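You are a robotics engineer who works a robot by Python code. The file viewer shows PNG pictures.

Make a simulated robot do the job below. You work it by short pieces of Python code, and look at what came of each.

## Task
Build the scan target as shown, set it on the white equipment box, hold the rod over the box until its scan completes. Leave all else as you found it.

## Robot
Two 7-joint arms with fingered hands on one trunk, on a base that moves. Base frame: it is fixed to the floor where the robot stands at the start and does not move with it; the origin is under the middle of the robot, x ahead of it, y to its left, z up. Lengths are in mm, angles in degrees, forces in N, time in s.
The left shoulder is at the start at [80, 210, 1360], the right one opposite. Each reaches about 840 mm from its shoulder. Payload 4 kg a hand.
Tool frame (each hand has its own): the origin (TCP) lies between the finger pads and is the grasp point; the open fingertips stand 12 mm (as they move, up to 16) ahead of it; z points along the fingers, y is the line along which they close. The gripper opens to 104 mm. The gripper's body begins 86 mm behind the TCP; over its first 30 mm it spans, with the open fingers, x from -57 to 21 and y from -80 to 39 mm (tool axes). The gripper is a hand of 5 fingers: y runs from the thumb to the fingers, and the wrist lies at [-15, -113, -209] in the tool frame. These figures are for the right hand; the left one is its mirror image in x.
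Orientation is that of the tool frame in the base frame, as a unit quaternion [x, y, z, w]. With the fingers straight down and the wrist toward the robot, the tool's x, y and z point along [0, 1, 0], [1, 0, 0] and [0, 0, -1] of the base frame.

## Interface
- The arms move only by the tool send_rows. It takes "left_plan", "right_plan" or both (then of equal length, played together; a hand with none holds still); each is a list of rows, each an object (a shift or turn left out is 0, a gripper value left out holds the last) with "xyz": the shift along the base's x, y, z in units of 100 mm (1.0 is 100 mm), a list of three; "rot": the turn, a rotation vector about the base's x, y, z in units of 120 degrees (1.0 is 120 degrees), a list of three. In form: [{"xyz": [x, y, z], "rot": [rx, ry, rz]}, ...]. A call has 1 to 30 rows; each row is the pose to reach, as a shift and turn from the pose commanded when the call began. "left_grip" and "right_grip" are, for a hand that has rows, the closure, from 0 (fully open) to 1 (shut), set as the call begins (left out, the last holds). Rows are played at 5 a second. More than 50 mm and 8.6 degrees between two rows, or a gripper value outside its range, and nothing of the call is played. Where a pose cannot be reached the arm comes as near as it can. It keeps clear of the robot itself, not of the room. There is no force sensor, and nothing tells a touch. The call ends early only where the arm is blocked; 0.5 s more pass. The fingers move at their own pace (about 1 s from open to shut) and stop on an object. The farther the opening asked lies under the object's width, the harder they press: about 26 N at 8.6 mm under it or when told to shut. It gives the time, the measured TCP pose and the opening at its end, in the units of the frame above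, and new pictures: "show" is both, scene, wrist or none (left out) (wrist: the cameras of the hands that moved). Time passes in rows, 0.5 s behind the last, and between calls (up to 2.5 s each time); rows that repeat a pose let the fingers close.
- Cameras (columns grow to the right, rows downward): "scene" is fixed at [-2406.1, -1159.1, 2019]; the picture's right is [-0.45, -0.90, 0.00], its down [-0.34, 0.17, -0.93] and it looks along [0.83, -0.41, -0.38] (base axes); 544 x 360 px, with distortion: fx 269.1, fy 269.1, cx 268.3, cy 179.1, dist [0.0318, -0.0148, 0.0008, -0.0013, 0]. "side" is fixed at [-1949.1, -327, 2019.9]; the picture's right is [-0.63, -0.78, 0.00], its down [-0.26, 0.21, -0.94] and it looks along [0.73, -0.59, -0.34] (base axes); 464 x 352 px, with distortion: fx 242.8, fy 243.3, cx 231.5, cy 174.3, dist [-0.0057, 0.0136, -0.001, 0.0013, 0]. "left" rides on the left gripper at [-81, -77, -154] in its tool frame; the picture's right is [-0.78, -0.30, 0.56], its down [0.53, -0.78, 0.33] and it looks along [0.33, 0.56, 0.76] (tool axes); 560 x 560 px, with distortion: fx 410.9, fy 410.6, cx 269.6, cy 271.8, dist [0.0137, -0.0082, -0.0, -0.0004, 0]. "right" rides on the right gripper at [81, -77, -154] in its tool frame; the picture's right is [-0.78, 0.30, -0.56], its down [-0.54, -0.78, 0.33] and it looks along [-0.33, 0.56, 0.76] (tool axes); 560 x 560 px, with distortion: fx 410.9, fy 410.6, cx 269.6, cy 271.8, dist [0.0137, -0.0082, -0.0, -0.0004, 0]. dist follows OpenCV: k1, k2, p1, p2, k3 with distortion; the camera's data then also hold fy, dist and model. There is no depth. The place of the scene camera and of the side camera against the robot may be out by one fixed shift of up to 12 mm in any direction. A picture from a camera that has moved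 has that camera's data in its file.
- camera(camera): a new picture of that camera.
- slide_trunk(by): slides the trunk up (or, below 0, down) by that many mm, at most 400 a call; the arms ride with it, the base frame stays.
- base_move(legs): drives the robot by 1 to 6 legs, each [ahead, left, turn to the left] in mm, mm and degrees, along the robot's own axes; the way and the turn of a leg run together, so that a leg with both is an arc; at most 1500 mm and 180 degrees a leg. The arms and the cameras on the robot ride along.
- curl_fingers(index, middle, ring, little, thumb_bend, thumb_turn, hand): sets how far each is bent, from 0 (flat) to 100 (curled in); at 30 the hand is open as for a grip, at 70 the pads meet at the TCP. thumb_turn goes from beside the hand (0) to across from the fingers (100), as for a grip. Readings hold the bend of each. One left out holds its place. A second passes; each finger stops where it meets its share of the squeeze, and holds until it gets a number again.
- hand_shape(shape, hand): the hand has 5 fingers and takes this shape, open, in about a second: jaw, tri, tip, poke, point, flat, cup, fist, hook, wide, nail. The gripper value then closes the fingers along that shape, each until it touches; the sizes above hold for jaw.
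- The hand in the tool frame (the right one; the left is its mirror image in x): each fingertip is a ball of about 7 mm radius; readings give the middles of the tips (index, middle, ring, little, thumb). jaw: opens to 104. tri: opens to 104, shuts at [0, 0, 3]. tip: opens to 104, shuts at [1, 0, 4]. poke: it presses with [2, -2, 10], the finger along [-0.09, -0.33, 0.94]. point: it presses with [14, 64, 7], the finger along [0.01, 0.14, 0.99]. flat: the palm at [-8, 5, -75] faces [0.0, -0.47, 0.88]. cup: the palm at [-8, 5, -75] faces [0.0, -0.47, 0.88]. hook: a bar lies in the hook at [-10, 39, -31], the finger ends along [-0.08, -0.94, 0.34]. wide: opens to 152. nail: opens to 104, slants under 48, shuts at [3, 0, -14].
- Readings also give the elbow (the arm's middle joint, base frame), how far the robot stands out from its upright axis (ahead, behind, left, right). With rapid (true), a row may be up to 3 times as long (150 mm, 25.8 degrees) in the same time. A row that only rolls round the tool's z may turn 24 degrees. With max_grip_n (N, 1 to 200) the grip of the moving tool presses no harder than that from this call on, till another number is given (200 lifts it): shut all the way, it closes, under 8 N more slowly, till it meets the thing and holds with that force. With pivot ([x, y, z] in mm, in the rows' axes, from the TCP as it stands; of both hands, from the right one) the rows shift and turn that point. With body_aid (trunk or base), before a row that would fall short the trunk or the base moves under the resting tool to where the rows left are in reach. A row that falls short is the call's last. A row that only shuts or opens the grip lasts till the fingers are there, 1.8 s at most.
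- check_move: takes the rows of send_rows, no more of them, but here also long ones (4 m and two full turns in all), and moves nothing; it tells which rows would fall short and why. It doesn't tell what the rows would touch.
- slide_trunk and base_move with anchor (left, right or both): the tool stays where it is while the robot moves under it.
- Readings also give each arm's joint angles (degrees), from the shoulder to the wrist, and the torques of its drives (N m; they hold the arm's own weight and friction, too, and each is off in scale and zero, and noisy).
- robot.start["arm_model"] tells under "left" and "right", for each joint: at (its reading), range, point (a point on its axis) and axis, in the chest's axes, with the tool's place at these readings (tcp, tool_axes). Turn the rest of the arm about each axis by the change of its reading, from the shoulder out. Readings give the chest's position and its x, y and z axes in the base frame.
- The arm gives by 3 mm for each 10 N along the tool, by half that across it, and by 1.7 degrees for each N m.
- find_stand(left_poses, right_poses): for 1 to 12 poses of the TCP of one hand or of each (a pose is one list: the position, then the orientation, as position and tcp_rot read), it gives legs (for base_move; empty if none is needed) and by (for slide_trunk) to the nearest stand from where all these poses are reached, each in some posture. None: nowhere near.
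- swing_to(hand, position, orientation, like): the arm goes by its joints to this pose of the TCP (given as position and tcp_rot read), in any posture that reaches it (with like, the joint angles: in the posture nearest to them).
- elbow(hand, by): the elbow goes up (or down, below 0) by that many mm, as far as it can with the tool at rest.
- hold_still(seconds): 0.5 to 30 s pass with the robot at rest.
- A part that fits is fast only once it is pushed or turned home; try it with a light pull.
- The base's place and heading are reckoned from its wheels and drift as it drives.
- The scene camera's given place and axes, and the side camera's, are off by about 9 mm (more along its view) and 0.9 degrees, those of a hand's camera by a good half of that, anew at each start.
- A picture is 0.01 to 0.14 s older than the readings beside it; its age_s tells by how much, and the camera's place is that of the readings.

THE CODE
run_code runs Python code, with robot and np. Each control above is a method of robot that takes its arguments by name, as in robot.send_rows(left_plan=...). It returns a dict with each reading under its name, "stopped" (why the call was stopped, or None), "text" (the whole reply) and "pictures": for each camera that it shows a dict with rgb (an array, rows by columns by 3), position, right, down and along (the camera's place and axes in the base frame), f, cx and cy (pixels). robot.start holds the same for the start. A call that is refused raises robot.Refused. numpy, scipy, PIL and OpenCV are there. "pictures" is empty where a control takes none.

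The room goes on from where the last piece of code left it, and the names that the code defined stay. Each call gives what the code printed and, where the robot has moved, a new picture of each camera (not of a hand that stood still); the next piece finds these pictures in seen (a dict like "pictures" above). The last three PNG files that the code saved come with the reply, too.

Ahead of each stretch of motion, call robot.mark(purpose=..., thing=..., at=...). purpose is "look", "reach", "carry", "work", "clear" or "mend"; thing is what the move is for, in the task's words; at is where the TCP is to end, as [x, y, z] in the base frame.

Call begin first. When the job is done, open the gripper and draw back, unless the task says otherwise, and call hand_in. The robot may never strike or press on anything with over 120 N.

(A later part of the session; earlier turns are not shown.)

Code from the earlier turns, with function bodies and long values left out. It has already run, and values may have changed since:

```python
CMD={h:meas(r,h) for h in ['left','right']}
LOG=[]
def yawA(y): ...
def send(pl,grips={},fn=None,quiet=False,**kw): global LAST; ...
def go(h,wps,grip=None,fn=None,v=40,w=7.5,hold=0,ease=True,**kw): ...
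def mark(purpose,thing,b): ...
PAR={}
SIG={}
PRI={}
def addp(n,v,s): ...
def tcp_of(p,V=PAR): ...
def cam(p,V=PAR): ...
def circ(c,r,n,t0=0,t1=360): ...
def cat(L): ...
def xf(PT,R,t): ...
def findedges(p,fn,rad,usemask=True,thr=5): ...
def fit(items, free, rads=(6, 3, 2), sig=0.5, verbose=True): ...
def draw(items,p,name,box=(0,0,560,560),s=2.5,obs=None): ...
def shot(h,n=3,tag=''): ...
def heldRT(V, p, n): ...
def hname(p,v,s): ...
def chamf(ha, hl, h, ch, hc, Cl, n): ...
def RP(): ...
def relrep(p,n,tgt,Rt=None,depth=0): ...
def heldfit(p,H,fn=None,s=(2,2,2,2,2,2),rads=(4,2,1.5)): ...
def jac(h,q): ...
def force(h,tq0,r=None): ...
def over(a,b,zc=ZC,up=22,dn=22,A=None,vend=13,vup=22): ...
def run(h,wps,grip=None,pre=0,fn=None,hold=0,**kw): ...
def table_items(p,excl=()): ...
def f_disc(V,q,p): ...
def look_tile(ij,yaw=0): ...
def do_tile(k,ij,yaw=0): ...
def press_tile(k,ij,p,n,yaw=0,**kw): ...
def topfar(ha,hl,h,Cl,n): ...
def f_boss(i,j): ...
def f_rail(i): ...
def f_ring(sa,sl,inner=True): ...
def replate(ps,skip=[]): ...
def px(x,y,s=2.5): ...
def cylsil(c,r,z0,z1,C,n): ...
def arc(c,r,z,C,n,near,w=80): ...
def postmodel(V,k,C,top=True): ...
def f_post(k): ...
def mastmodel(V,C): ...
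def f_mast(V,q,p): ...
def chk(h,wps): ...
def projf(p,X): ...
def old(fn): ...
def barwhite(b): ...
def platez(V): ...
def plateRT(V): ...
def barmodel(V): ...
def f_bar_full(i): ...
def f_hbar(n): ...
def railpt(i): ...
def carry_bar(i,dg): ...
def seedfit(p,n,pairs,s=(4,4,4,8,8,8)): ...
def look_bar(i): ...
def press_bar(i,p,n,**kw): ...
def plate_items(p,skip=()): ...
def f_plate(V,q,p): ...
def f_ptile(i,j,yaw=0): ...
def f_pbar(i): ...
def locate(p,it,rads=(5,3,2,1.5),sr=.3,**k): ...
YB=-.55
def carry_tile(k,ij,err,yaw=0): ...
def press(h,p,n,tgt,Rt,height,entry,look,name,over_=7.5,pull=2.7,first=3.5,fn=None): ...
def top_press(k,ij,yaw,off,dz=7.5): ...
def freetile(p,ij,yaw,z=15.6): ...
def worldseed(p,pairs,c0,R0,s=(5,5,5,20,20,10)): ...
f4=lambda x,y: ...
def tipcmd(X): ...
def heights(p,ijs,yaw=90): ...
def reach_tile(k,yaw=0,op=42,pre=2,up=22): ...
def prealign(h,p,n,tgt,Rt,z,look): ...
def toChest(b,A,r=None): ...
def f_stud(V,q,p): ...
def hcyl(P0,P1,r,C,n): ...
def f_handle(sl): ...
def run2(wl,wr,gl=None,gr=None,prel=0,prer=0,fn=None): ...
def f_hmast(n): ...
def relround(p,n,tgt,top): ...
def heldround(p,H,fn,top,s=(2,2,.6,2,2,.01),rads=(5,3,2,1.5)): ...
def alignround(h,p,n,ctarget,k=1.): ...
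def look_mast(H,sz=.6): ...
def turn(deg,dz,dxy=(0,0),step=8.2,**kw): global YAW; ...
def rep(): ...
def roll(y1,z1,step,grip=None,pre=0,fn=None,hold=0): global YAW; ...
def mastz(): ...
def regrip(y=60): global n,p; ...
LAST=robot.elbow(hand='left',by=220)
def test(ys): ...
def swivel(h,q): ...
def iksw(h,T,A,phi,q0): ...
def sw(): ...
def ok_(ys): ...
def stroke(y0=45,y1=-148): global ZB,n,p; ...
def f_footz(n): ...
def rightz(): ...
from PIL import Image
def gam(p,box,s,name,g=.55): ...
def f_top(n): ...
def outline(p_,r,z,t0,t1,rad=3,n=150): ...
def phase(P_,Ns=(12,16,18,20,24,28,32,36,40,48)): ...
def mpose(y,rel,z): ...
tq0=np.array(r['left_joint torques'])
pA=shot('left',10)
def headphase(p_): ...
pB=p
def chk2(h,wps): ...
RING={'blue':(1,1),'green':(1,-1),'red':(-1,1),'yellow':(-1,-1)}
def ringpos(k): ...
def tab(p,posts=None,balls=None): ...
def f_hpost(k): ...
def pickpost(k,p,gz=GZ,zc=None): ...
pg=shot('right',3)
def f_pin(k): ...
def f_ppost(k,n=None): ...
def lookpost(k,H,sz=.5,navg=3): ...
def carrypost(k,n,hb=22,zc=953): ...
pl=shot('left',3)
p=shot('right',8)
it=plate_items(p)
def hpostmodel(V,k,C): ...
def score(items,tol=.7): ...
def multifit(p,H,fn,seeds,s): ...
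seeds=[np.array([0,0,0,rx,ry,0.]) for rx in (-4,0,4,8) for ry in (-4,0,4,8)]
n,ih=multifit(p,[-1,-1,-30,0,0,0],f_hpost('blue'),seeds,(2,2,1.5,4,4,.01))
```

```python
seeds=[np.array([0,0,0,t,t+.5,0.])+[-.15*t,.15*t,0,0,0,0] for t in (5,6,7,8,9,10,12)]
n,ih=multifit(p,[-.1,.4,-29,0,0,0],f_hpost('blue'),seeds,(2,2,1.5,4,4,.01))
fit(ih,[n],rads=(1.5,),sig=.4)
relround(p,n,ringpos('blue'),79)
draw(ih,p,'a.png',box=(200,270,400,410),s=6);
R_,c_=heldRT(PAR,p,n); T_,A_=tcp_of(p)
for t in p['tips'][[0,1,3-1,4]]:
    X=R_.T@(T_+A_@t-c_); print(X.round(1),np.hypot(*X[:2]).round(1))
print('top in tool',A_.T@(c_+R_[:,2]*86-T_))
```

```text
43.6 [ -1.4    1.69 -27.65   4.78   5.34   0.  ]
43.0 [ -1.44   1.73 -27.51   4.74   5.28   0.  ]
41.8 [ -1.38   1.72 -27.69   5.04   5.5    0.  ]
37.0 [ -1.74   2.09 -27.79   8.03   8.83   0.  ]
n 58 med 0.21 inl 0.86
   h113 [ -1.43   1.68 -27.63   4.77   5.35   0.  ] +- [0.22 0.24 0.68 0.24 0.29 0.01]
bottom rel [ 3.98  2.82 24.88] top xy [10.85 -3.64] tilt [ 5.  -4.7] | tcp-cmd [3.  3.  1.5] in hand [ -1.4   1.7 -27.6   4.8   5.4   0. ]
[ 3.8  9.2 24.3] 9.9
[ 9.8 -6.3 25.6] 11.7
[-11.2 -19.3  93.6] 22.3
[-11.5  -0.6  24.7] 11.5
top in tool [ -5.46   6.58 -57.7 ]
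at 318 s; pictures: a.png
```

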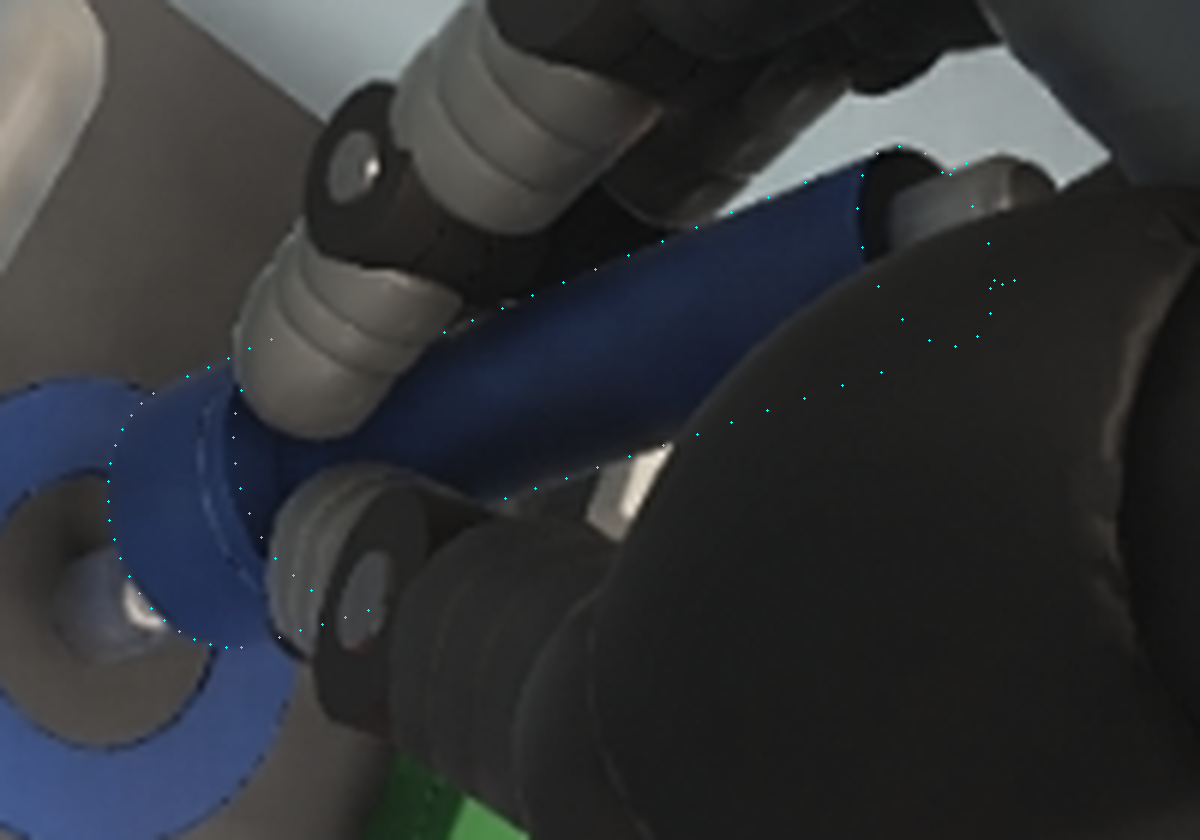

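```python
pT=LOG[pg['id']-2]; print(pT['hand'],pT['T'])
def f_post2(k):
    def f(V,q,p):
        c=np.array([*V['pp_'+k],V['zt'][0]]); return xf(hpostmodel(V,k,q['position']-c),np.eye(3),c)
    return f
it=[(pT,f_post2('yellow'),False),(pT,f_post2('blue'),False),(pg,f_post2('yellow'),False)]+tab(pT,['green'])+tab(pg,[])
PAR['post'][1]=17.
for k_ in ['post','ph_yellow','ph_blue']: PRI[k_]=PAR[k_].copy(); SIG[k_]=np.ones(len(PAR[k_]))*.7
fit(it,['post','ph_yellow','ph_blue','n%d'%pT['id'],'n%d'%pg['id']],rads=(2,1.5,1.2),sig=.3)
a=draw(it,pT,None,box=(70,260,300,400),s=6); Image.fromarray(a).save('a.png')
gam(pT,(70,260,300,400),6,'b.png',g=.8);
```

```text
right [ 133.96 -304.35  922.54]
n 344 med 0.14 inl 0.97
   post [11.89 16.39  6.9   4.    7.54] +- [0.03 0.11 0.02 0.03 0.7 ]
   ph_yellow [48.87] +- [0.14]
   ph_blue [78.93] +- [0.14]
   n108 [-2.   -1.07  0.72 -0.18 -0.19 -0.04] +- [0.05 0.04 0.08 0.05 0.05 0.02]
   n110 [-1.26 -1.38 -0.63 -0.07 -0.19 -0.11] +- [0.04 0.02 0.13 0.06 0.1  0.03]
at 318 s; pictures: a.png, b.png
```

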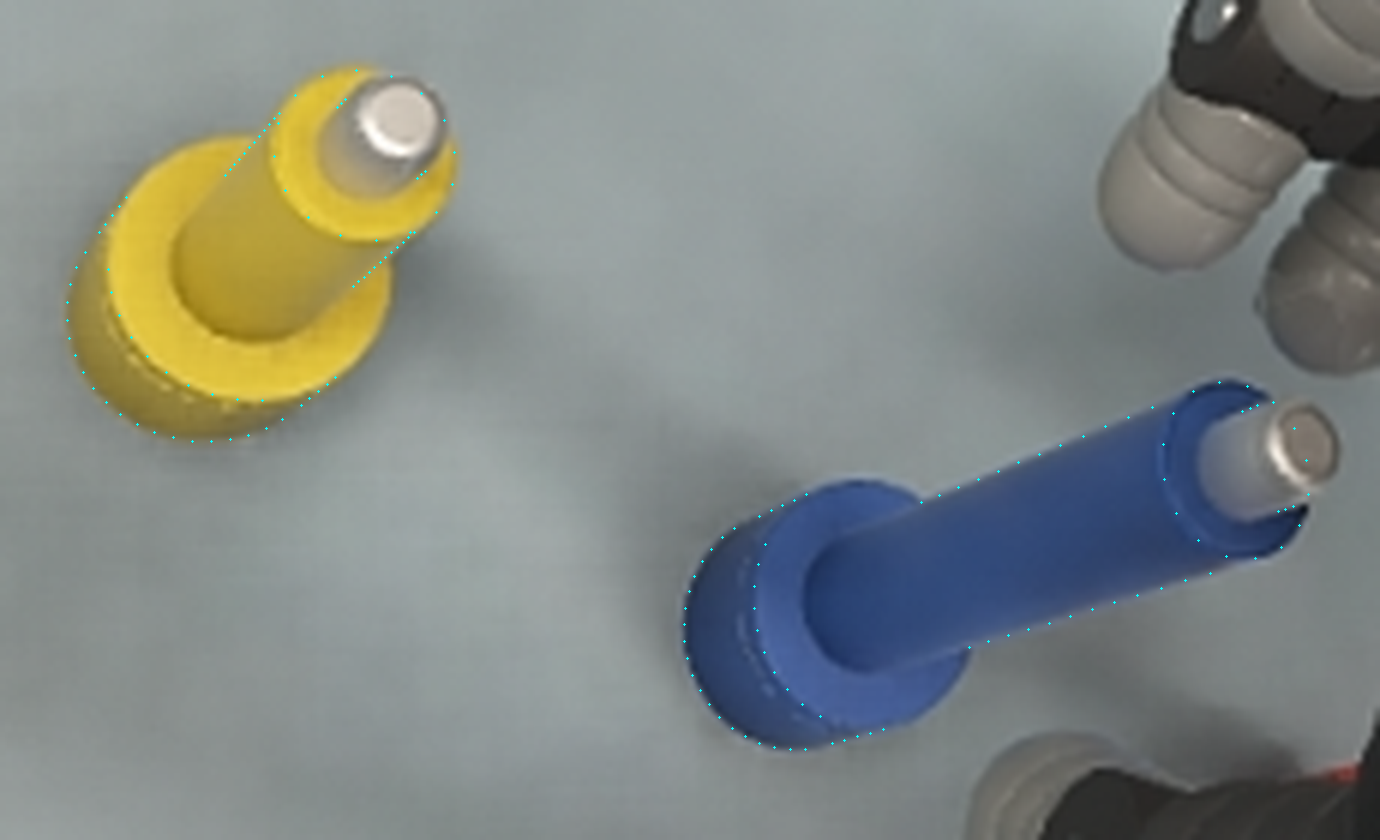

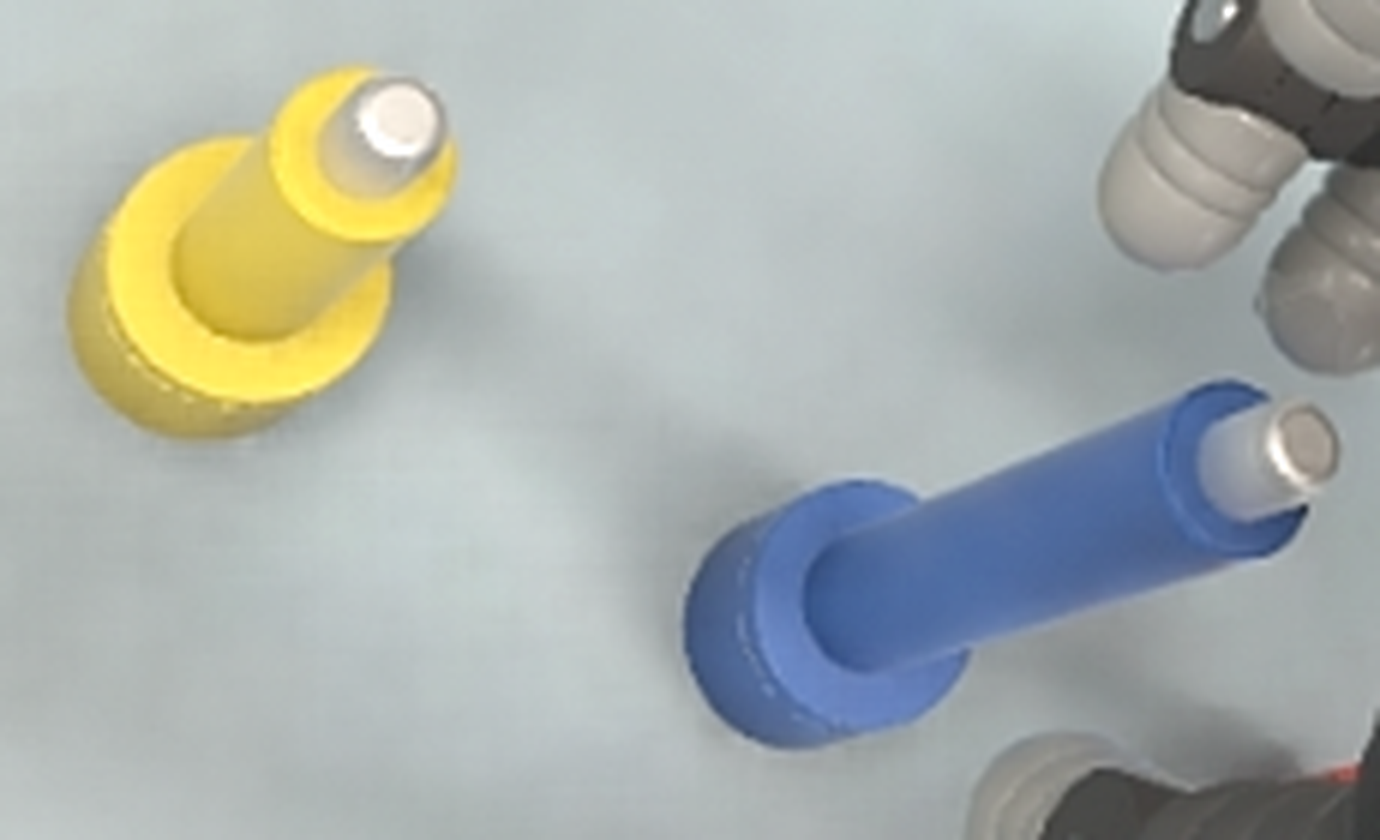

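```python
addp('tpin',[10.,2.6],[2,.5])
def f_tpin(k):
    def f(V,q,p):
        c=np.array([*V['pp_'+k],V['zt'][0]+V['ph_'+k][0]+V['tpin'][0]]); return circ(c,V['tpin'][1],16)
    return f
fit([(pT,f_tpin('yellow'),False),(pT,f_tpin('blue'),False),(pg,f_tpin('yellow'),False)],['tpin'],rads=(3,2,1.2),sig=.3)
PAR['post'][4]=10.5
seeds=[np.array([0,0,0,t,t+.5,0.])+[-.15*t,.15*t,0,0,0,0] for t in (4,5,6,7)]
n,ih=multifit(p,[-.1,.4,-29,0,0,0],f_hpost('blue'),seeds,(2,2,1.5,4,4,.01))
fit(ih,[n],rads=(1.5,),sig=.4)
relround(p,n,ringpos('blue'),79)
draw(ih,p,'a.png',box=(200,270,400,410),s=6);
addp('pin',[5,11,3.3],[.5,2,.5]); ii=[(pA,f_pin('yellow')),(pB,f_pin('yellow')),(pA,f_pin('red')),(LOG[102],f_pin('yellow'),False),(p,f_pin('red'))]
fit(ii,['pin'],rads=(3,2,1.2),sig=.3); draw(ii,LOG[102],'b.png',box=(160,220,240,300),s=10);
```

```text
n 47 med 0.47 inl 0.77
   tpin [9.37 2.46] +- [0.07 0.03]
50.6 [ -1.16   1.35 -28.16   4.85   5.42  -0.  ]
50.5 [ -1.15   1.34 -28.21   4.87   5.44   0.  ]
50.5 [ -1.16   1.35 -28.19   4.86   5.43   0.  ]
50.5 [ -1.15   1.34 -28.21   4.87   5.44   0.  ]
n 65 med 0.17 inl 0.88
   h113 [ -1.15   1.34 -28.21   4.87   5.44   0.  ] +- [0.2  0.21 0.6  0.22 0.26 0.01]
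bottom rel [ 4.25  2.47 24.3 ] top xy [11.25 -4.11] tilt [ 5.1 -4.8] | tcp-cmd [3.  3.  1.5] in hand [ -1.2   1.3 -28.2   4.9   5.4   0. ]
n 75 med 0.23 inl 0.92
   pin [ 4.91 10.18  3.12] +- [0.03 0.08 0.03]
at 318 s; pictures: a.png, b.png
```

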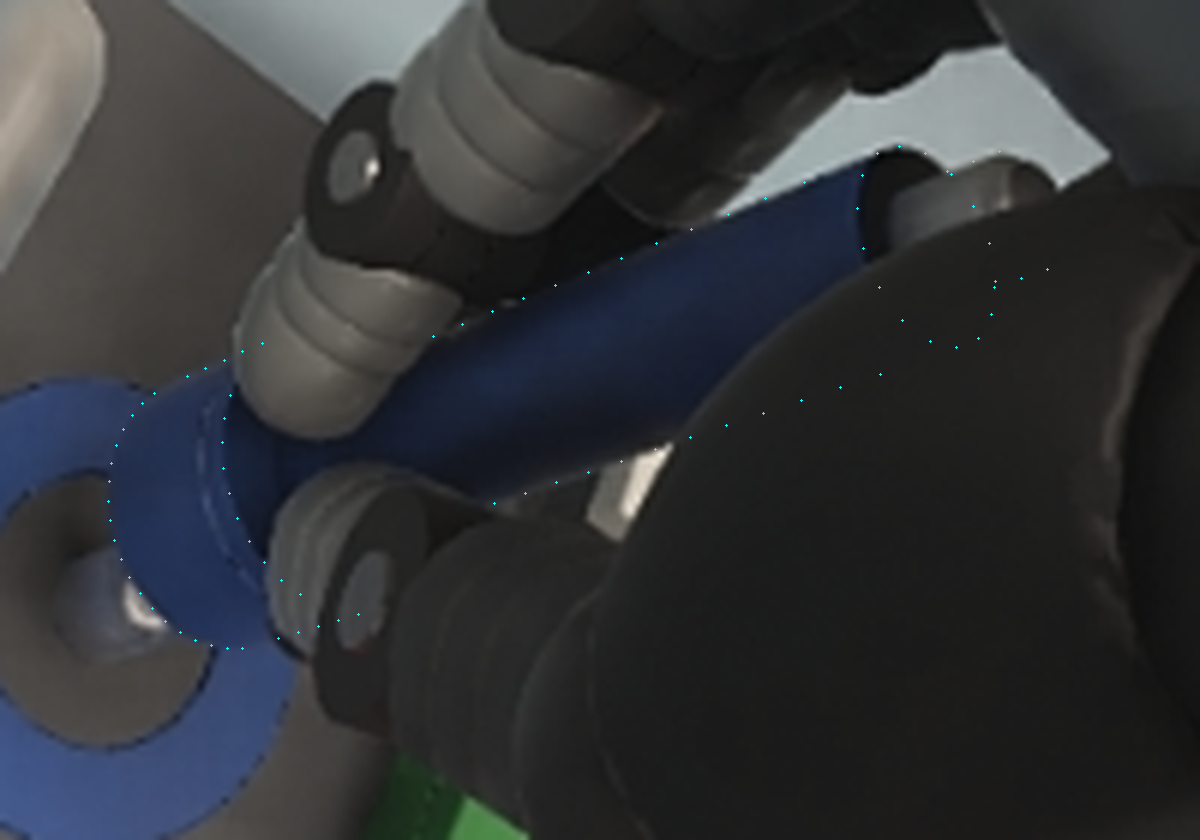

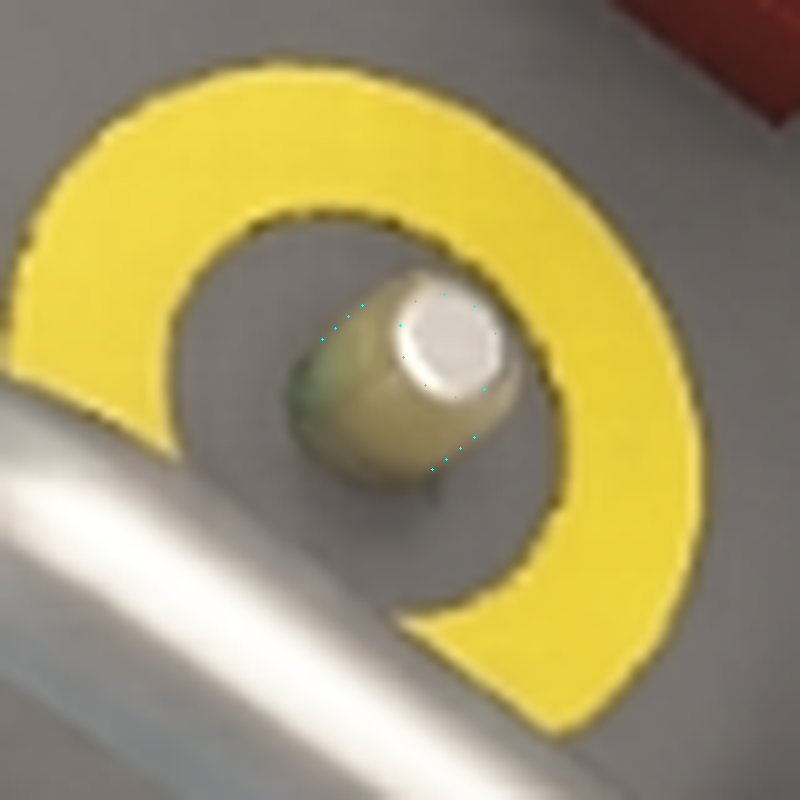

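```python
PAR['post'][4]=9.5
def lookpost(k,H,sz=.8,navg=3,multi=False):
    p=shot('right',navg); it=plate_items(p); locate(p,it,rads=(5,3,2,1.5))
    seeds=[np.zeros(6)]
    if multi: seeds+=[np.array([-.49*ry*1,.49*rx,0,rx,ry,0.])*[.5,.5,1,1,1,1] for rx in (-4,0,3,6) for ry in (-4,0,3,6)]
    n,ih=multifit(p,H,f_hpost(k),seeds,(2,2,sz,3,3,.01)); relround(p,n,ringpos(k),PAR['ph_'+k][0]); lookpost.d=it+ih; return p,n
pos,A=alignround('right',p,n,ringpos('blue')+[0,0,14]); print(pos,CMD['right'][0])
run('right',[(pos,A,5)],quiet=True)
p,n=lookpost('blue',PAR[n])
draw(lookpost.d,p,'a.png',box=(160,250,400,430),s=5);
```

```text
[ 64.59  81.96 900.62] [ 71.34  82.08 910.93]
loc n 132 inl 0.86 med 0.22 [ 1.8   0.07 -0.59  0.04 -0.17  0.33] T [ 66.6  85.4 901.5]
54.2 [ -0.72  -0.23 -28.43   3.18   5.07   0.  ]
bottom rel [-0.6  -0.99 13.41] top xy [-0.88  0.9 ] tilt [-0.2  1.4] | tcp-cmd [2.  3.5 0.9] in hand [ -0.7  -0.2 -28.4   3.2   5.1   0. ]
at 319 s; pictures: scene, right, side, a.png
```

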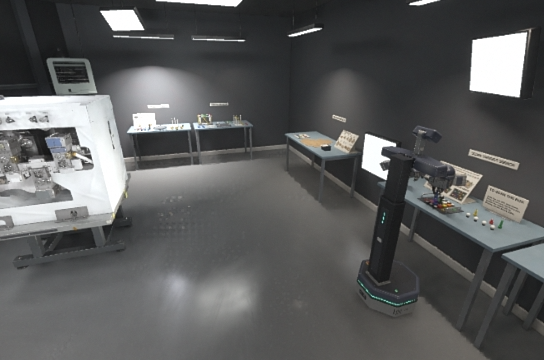

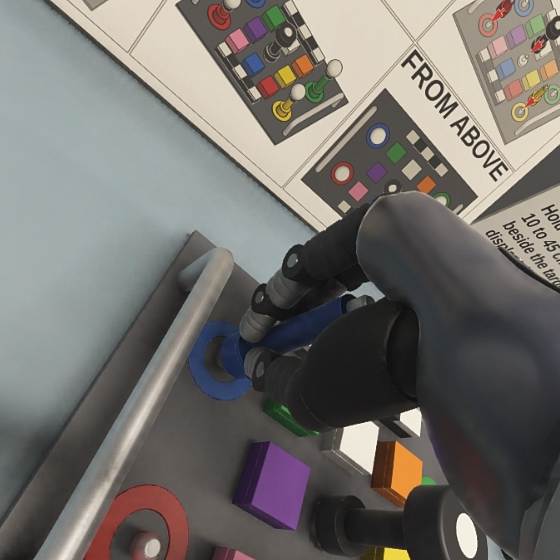

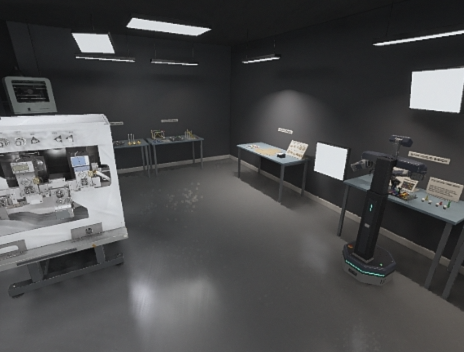

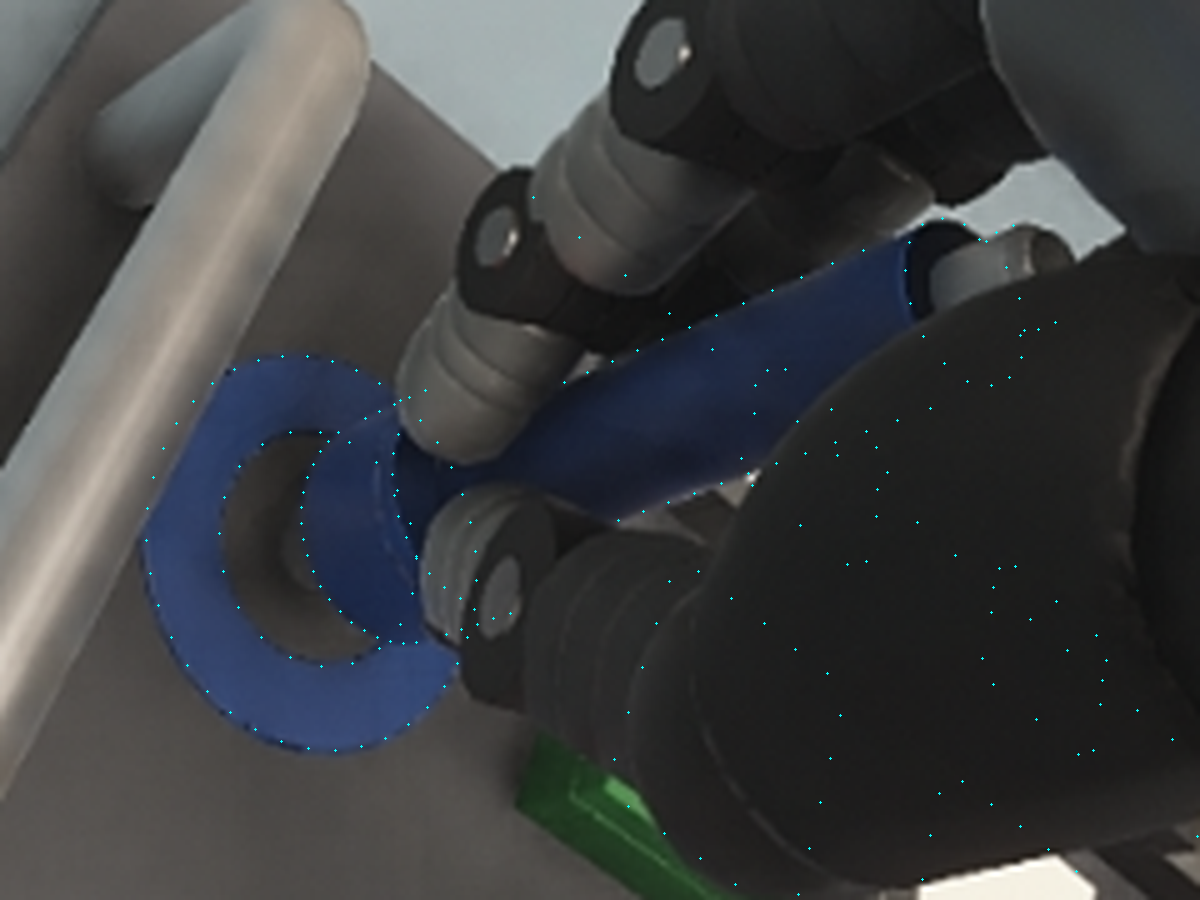

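```python
def enterpost(k,p,n,z1=3.):
    global tq0
    tq0=np.array(LAST['right_joint torques'])
    z0=heldRT(PAR,p,n)[1][2]-ringpos(k)[2]
    pos,A=alignround('right',p,n,ringpos(k),k=.7); mark('work',k+' post',pos)
    go('right',[(pos+[0,0,min(11.,z0-1)],A,3.5),(pos+[0,0,z1],None,3.5)],quiet=True); print('F',force('right',tq0))
    return lookpost(k,PAR[n])
p0,n0=p,n
p,n=enterpost('blue',p,n)
draw(lookpost.d,p,'a.png',box=(160,250,400,430),s=5);
```

```text
F [-0.5 -0.8  0.6]
loc n 97 inl 0.87 med 0.18 [ 4.01  0.19  0.93  0.11 -0.12  0.34] T [ 66.6  86.3 890.8]
50.8 [ -0.42  -0.25 -28.62   3.41   4.63   0.  ]
bottom rel [-0.48  0.27  2.47] top xy [-0.83  0.54] tilt [-0.3  0.2] | tcp-cmd [1.3 3.8 0.6] in hand [ -0.4  -0.3 -28.6   3.4   4.6   0. ]
at 320 s; pictures: scene, right, side, a.png
```

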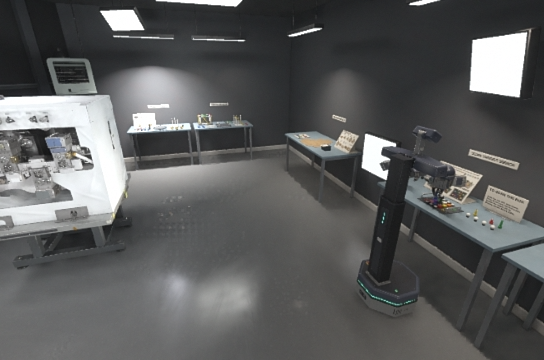

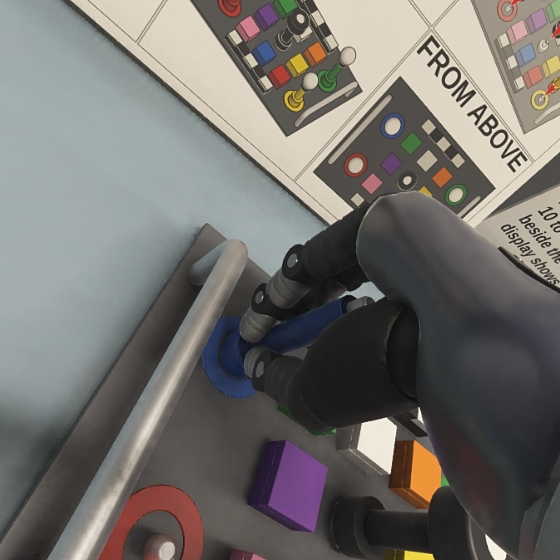

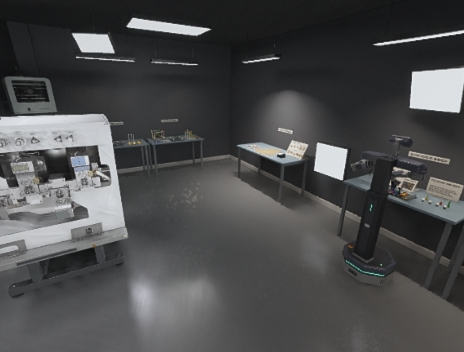

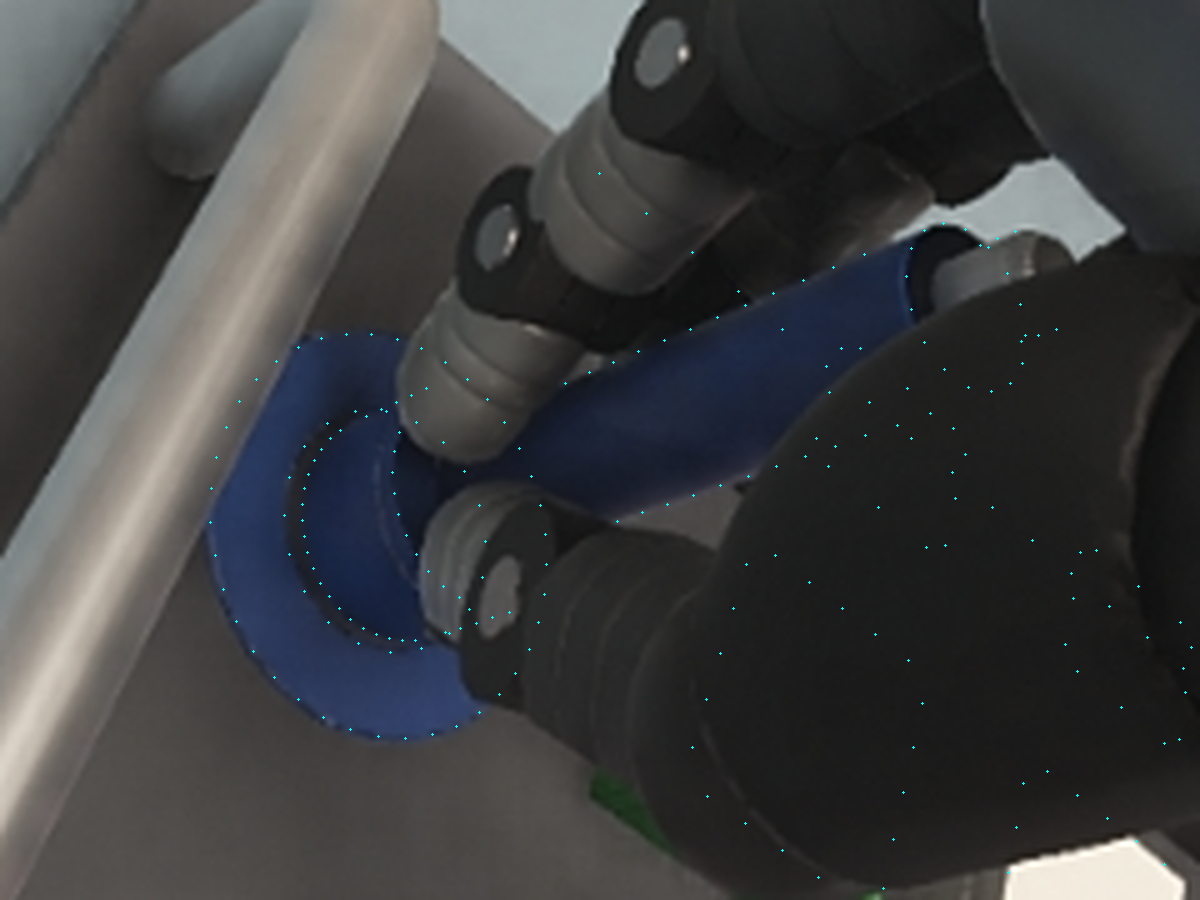

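```python
def f_ppost(k):
    def f(V,q,p):
        R,c=plateRT(V); d=V['pd']; c=c+R@np.array([RING[k][0]*d[3],RING[k][1]*d[2],V['pz_'+k][0]])
        return xf(hpostmodel(V,k,R.T@(q['position']-c)),R,c)
    return f
def postz(k,p,z0=0.,mask=False):
    best=[]
    for z in (z0-1.5,z0,z0+1.5):
        addp('pz_'+k,[z],3); ii=[(p,f_ppost(k),mask)]; fit(ii,['pz_'+k],rads=(2,1.5),verbose=False,sig=.4); best.append((score(ii)[0],PAR['pz_'+k][0]))
    best.sort(reverse=True); PAR['pz_'+k]=np.array([best[0][1]]); print('post z',k,np.round(best,2).tolist()); return best[0][1]
z_=postz('blue',p,2.5)
off=(tcp_of(p)[0]-p['cmd'])[2]
neutral=CMD['right'][0]-[0,0,z_+.5]
go('right',[(neutral-[0,0,8.5],None,3)],quiet=True); print('F press',force('right',tq0))
p,n=lookpost('blue',PAR[n],sz=1.5); z1=postz('blue',p); T1=tcp_of(p)[0][2]; print(T1,p['tips'][[0,1,4]].tolist())
draw(lookpost.d,p,'a.png',box=(160,250,400,430),s=5);
```

```text
post z blue [[47.14, 1.69], [47.09, 1.69], [22.41, 4.2]]
F press [  0.6  -0.6 -12.3]
loc n 95 inl 0.84 med 0.21 [ 3.2   2.06 -0.38  0.02 -0.05  0.35] T [ 67.1  86.6 886.8]
39.3 [ -0.28  -0.76 -29.17   5.42   6.94   0.  ]
bottom rel [ 0.44  0.06 -2.04] top xy [ 2.58 -2.41] tilt [ 1.6 -1.8] | tcp-cmd [1.8 4.1 7.2] in hand [ -0.3  -0.8 -29.2   5.4   6.9   0. ]
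post z blue [[37.88, 0.23], [37.76, 0.26], [32.32, -1.37]]
886.7971005600787 [[8.1, 5.5, 3.0], [-11.6, 10.7, 3.8], [0.3, -8.3, 1.6]]
at 321 s; pictures: scene, right, side, a.png
```

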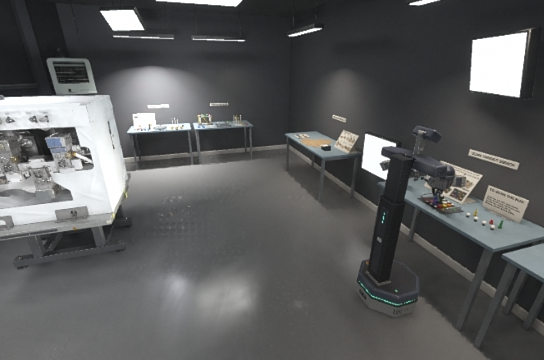

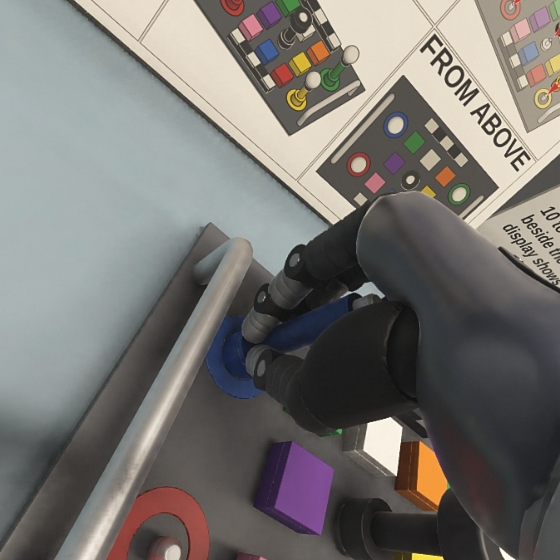

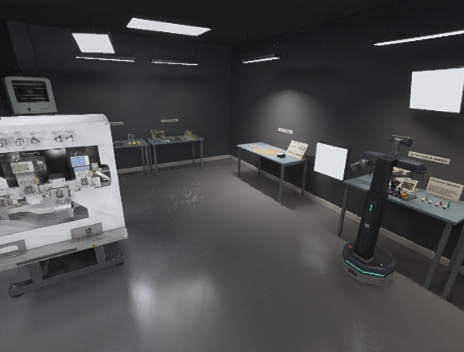

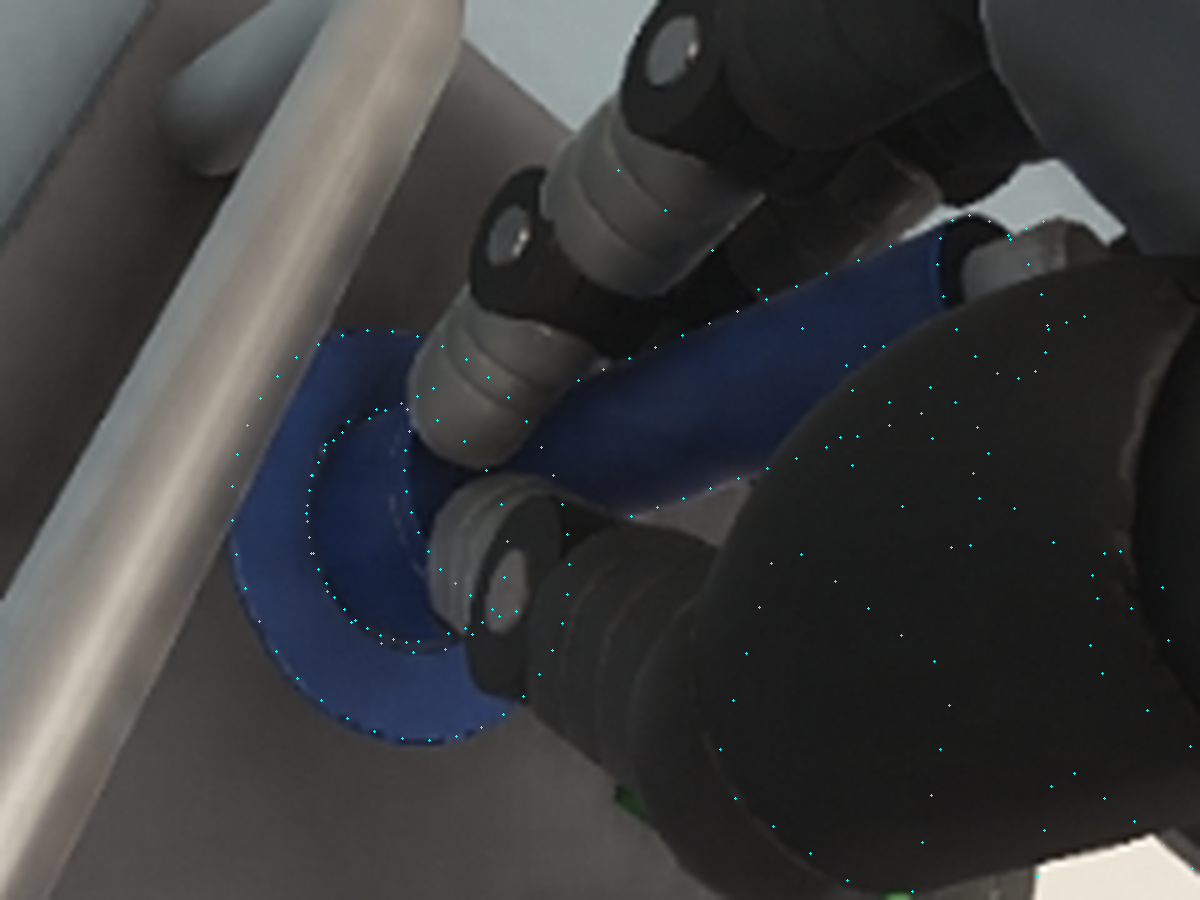

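```python
go('right',[(CMD['right'][0]-[0,0,3],None,3)],quiet=True); print('F press',force('right',tq0))
p,n=lookpost('blue',PAR[n],sz=1.5); z1=postz('blue',p); T1=tcp_of(p)[0][2]; print(T1,p['tips'][[0,1,4]].tolist())
pp=p
go('right',[((*neutral[:2],T1-off+2.7),None,4)],quiet=True); print('F pull',force('right',tq0))
p,n=lookpost('blue',PAR[n],sz=1.5); z2=postz('blue',p); print('hand rise',tcp_of(p)[0][2]-T1,p['tips'][[0,1,4]].tolist())
a=draw([(pp,f_ppost('blue'))],pp,None,box=(190,270,390,410),s=5); b=draw([(p,f_ppost('blue'))],p,None,box=(190,270,390,410),s=5); Image.fromarray(np.vstack([a,b])).save('a.png')
```

```text
F press [  2.8   1.7 -18.7]
loc n 86 inl 0.9 med 0.2 [ 3.2   2.13 -0.37  0.01 -0.01  0.36] T [ 67.3  86.7 886.7]
40.5 [ -0.66  -0.87 -28.98   5.41   7.28   0.  ]
bottom rel [ 0.3   0.12 -2.02] top xy [ 2.76 -2.4 ] tilt [ 1.8 -1.8] | tcp-cmd [ 2.   4.3 10.1] in hand [ -0.7  -0.9 -29.    5.4   7.3   0. ]
post z blue [[39.89, 0.24], [39.88, 0.25], [32.52, -1.29]]
886.6504976548911 [[8.1, 5.5, 3.0], [-11.6, 10.7, 3.8], [0.3, -8.3, 1.6]]
F pull [7.  4.  0.7]
loc n 108 inl 0.88 med 0.2 [ 0.97 -0.37  0.23  0.08 -0.16  0.79] T [ 60.9  84.2 887.1]
15.8 [  0.91  -0.05 -27.4    5.26   6.92   0.  ]
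bottom rel [-5.04 -1.61  0.03] top xy [-1.82 -3.67] tilt [ 2.3 -1.5] | tcp-cmd [-4.3  1.7 -1.7] in hand [  0.9  -0.1 -27.4   5.3   6.9   0. ]
post z blue [[32.89, 0.73], [31.27, -0.61], [30.96, -0.96]]
hand rise 0.43213619107666545 [[9.8, 1.9, 1.4], [-11.6, 3.8, 1.0], [0.6, -3.1, -0.6]]
at 323 s; pictures: scene, right, side, a.png
```

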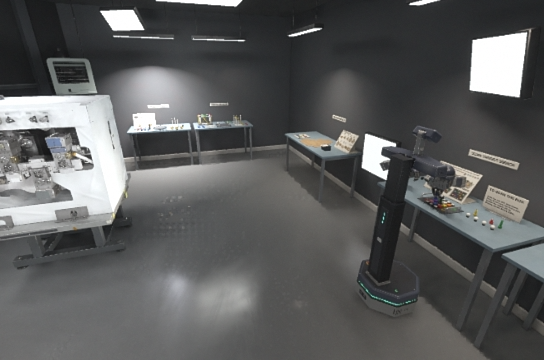

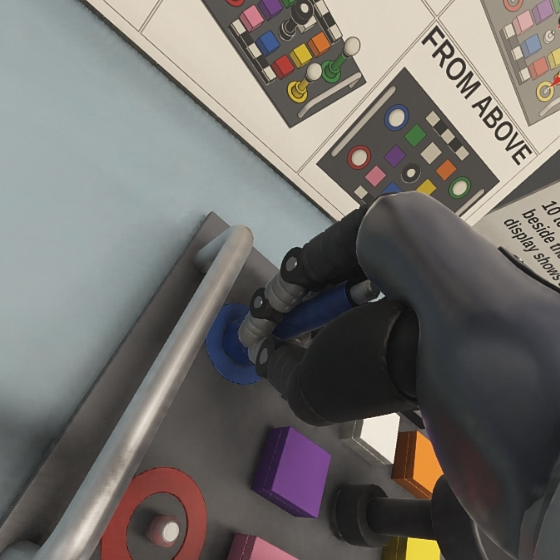

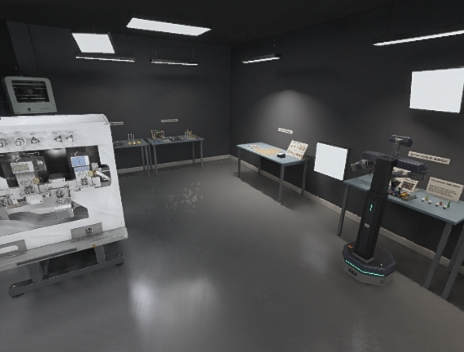

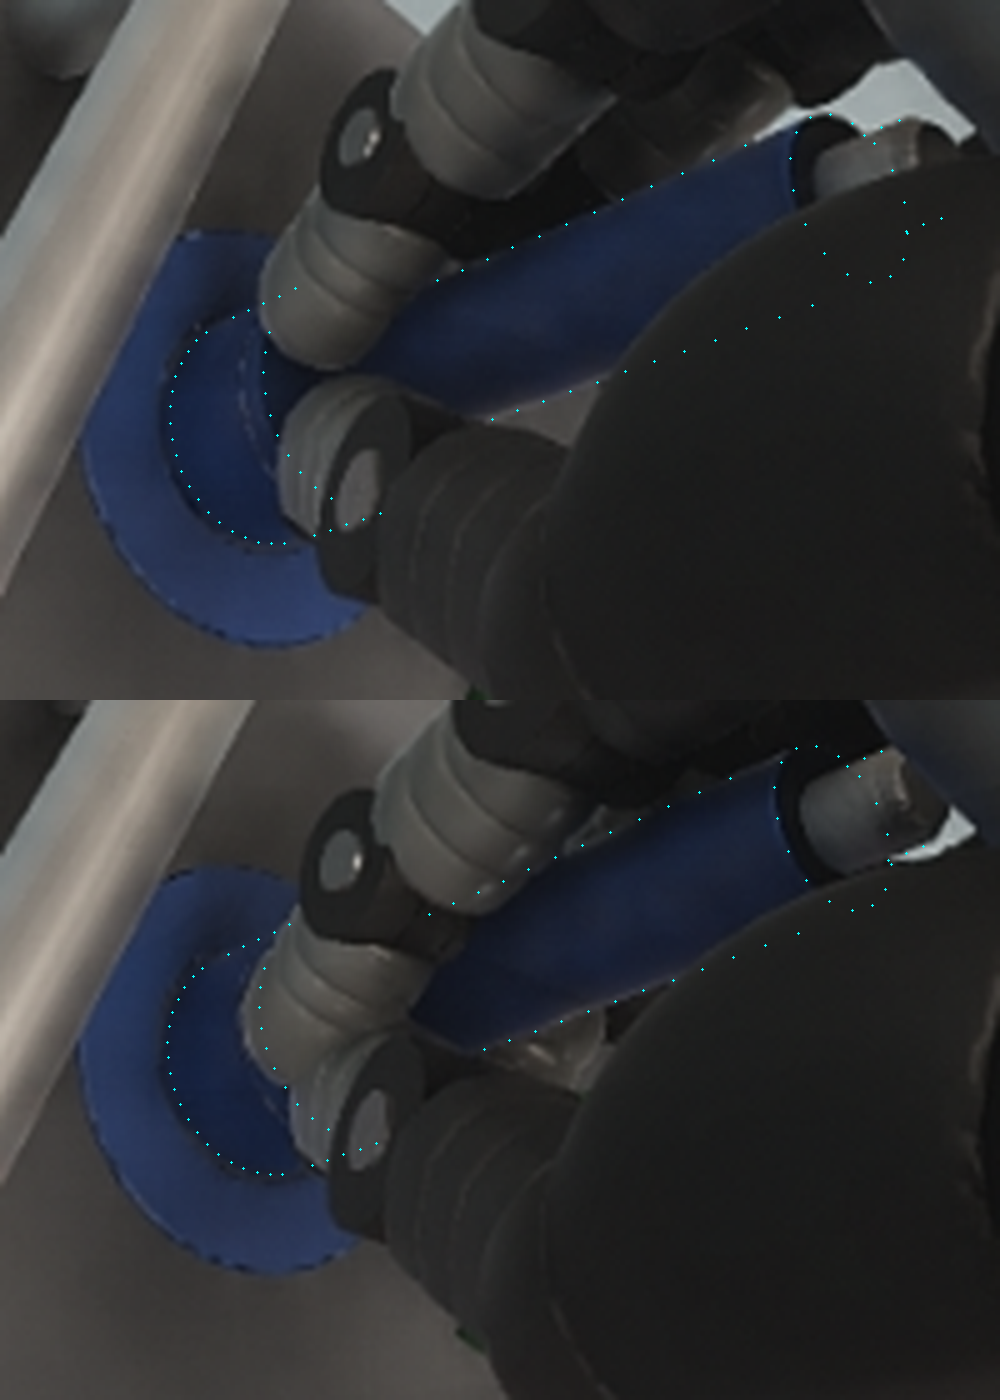

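```python
Tn=tcp_of(p)[0]; off3=np.array([1.3,3.8,.6])
go('right',[(Tn-off3+[0,0,3.0],None,5)],quiet=True); print('F pull',force('right',tq0))
p,n=lookpost('blue',[5,0,-28,3.4,4.6,0],sz=1.5); z2=postz('blue',p); print('hand moved',tcp_of(p)[0]-Tn,p['tips'][[0,1,4]].tolist())
draw([(p,f_ppost('blue'))],p,'a.png',box=(190,260,400,410),s=6);
```

```text
F pull [0.8 0.9 5.1]
loc n 108 inl 0.9 med 0.19 [ 1.44  0.3   0.81  0.07 -0.2   0.78] T [ 59.3  83.2 887.4]
27.2 [  6.54   1.68 -27.45   4.14   3.52  -0.  ]
bottom rel [-1.   -0.82  0.68] top xy [-2.79 -1.31] tilt [-1.3 -0.4] | tcp-cmd [-0.4  2.9 -2.1] in hand [  6.5   1.7 -27.4   4.1   3.5  -0. ]
post z blue [[31.93, -0.01], [30.27, 0.64], [30.2, -1.02]]
hand moved [-1.68 -0.95  0.32] [[10.0, 1.3, 2.8], [-11.3, 2.5, 1.8], [0.9, -1.8, -0.4]]
at 324 s; pictures: scene, side, a.png
```

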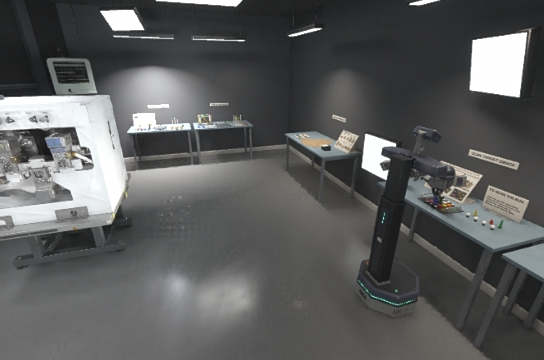

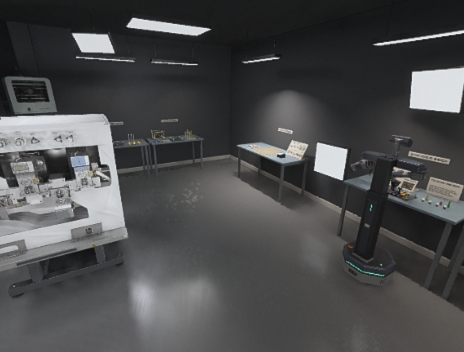

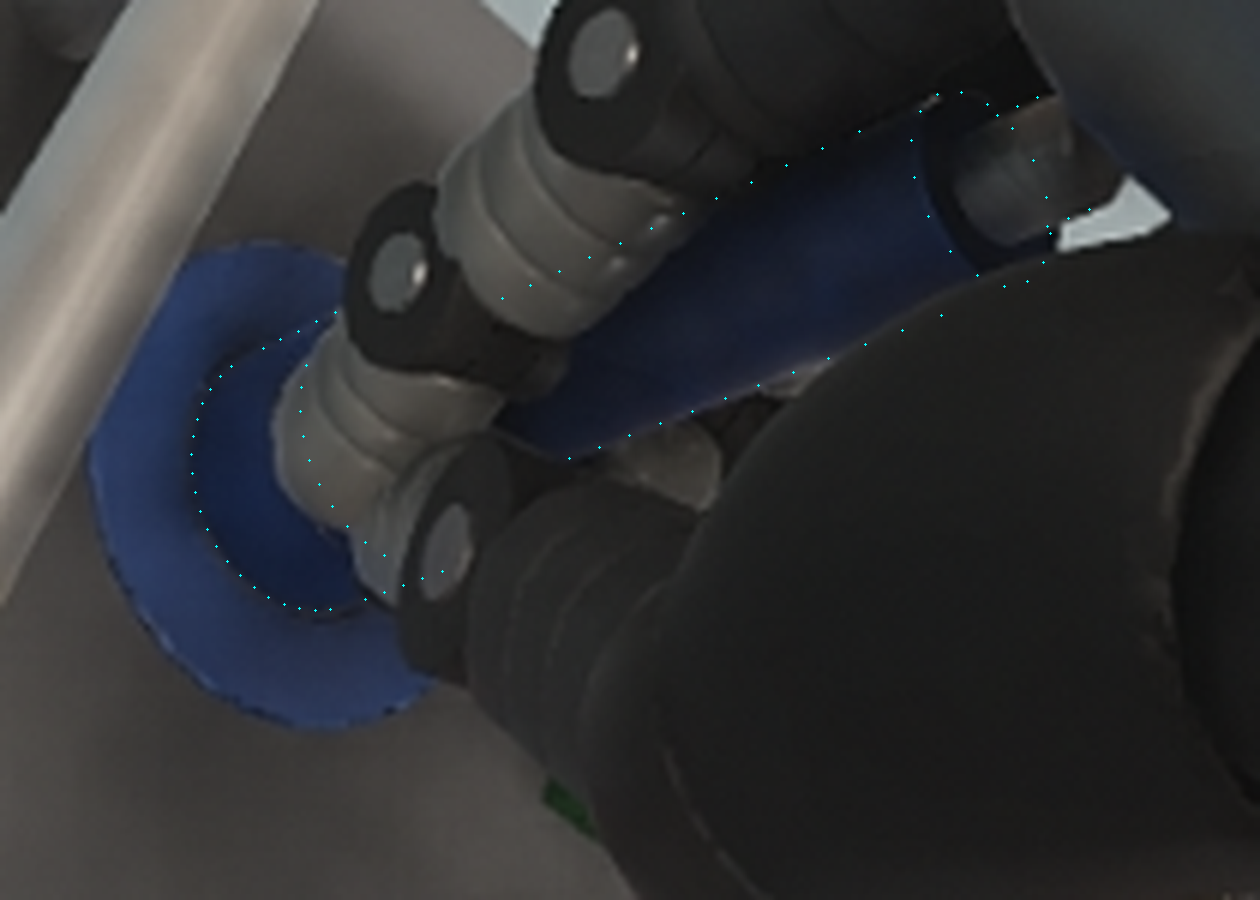

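```python
mark('clear','blue post',ringpos('blue')+[0,0,110])
c0=CMD['right'][0]
r=send({'right':[(c0+[0,0,-3],CMD['right'][1]),(c0+[2,0,-3],CMD['right'][1]),(c0+[5,1,-3],CMD['right'][1])]},{'right':1-40/104})
print(r['right_fingertips'])
p=shot('right',5); it=plate_items(p); locate(p,it); z2=postz('blue',p)
draw([(p,f_ppost('blue'))]+it,p,'a.png',box=(170,250,400,430),s=5);
```

```text
right at [ 59.2  83.8 886.9] err [-5.4  2.4  0.4] rot err [0.26 0.61 0.09] open 42.4
[[10.7, 26.6, 1.5], [-11.2, 29.1, 2.6], [-24.5, -6.7, -54.6], [-36.0, -9.2, -62.4], [-0.3, -28.4, 3.5]]
loc n 37 inl 0.7 med 0.45 [-0.63 -0.57  1.56  0.35 -0.28 -0.61] T [ 59.1  83.8 888. ]
post z blue [[9.04, 1.83], [8.8, -2.02], [7.84, -0.75]]
at 325 s; pictures: scene, right, side, a.png
```

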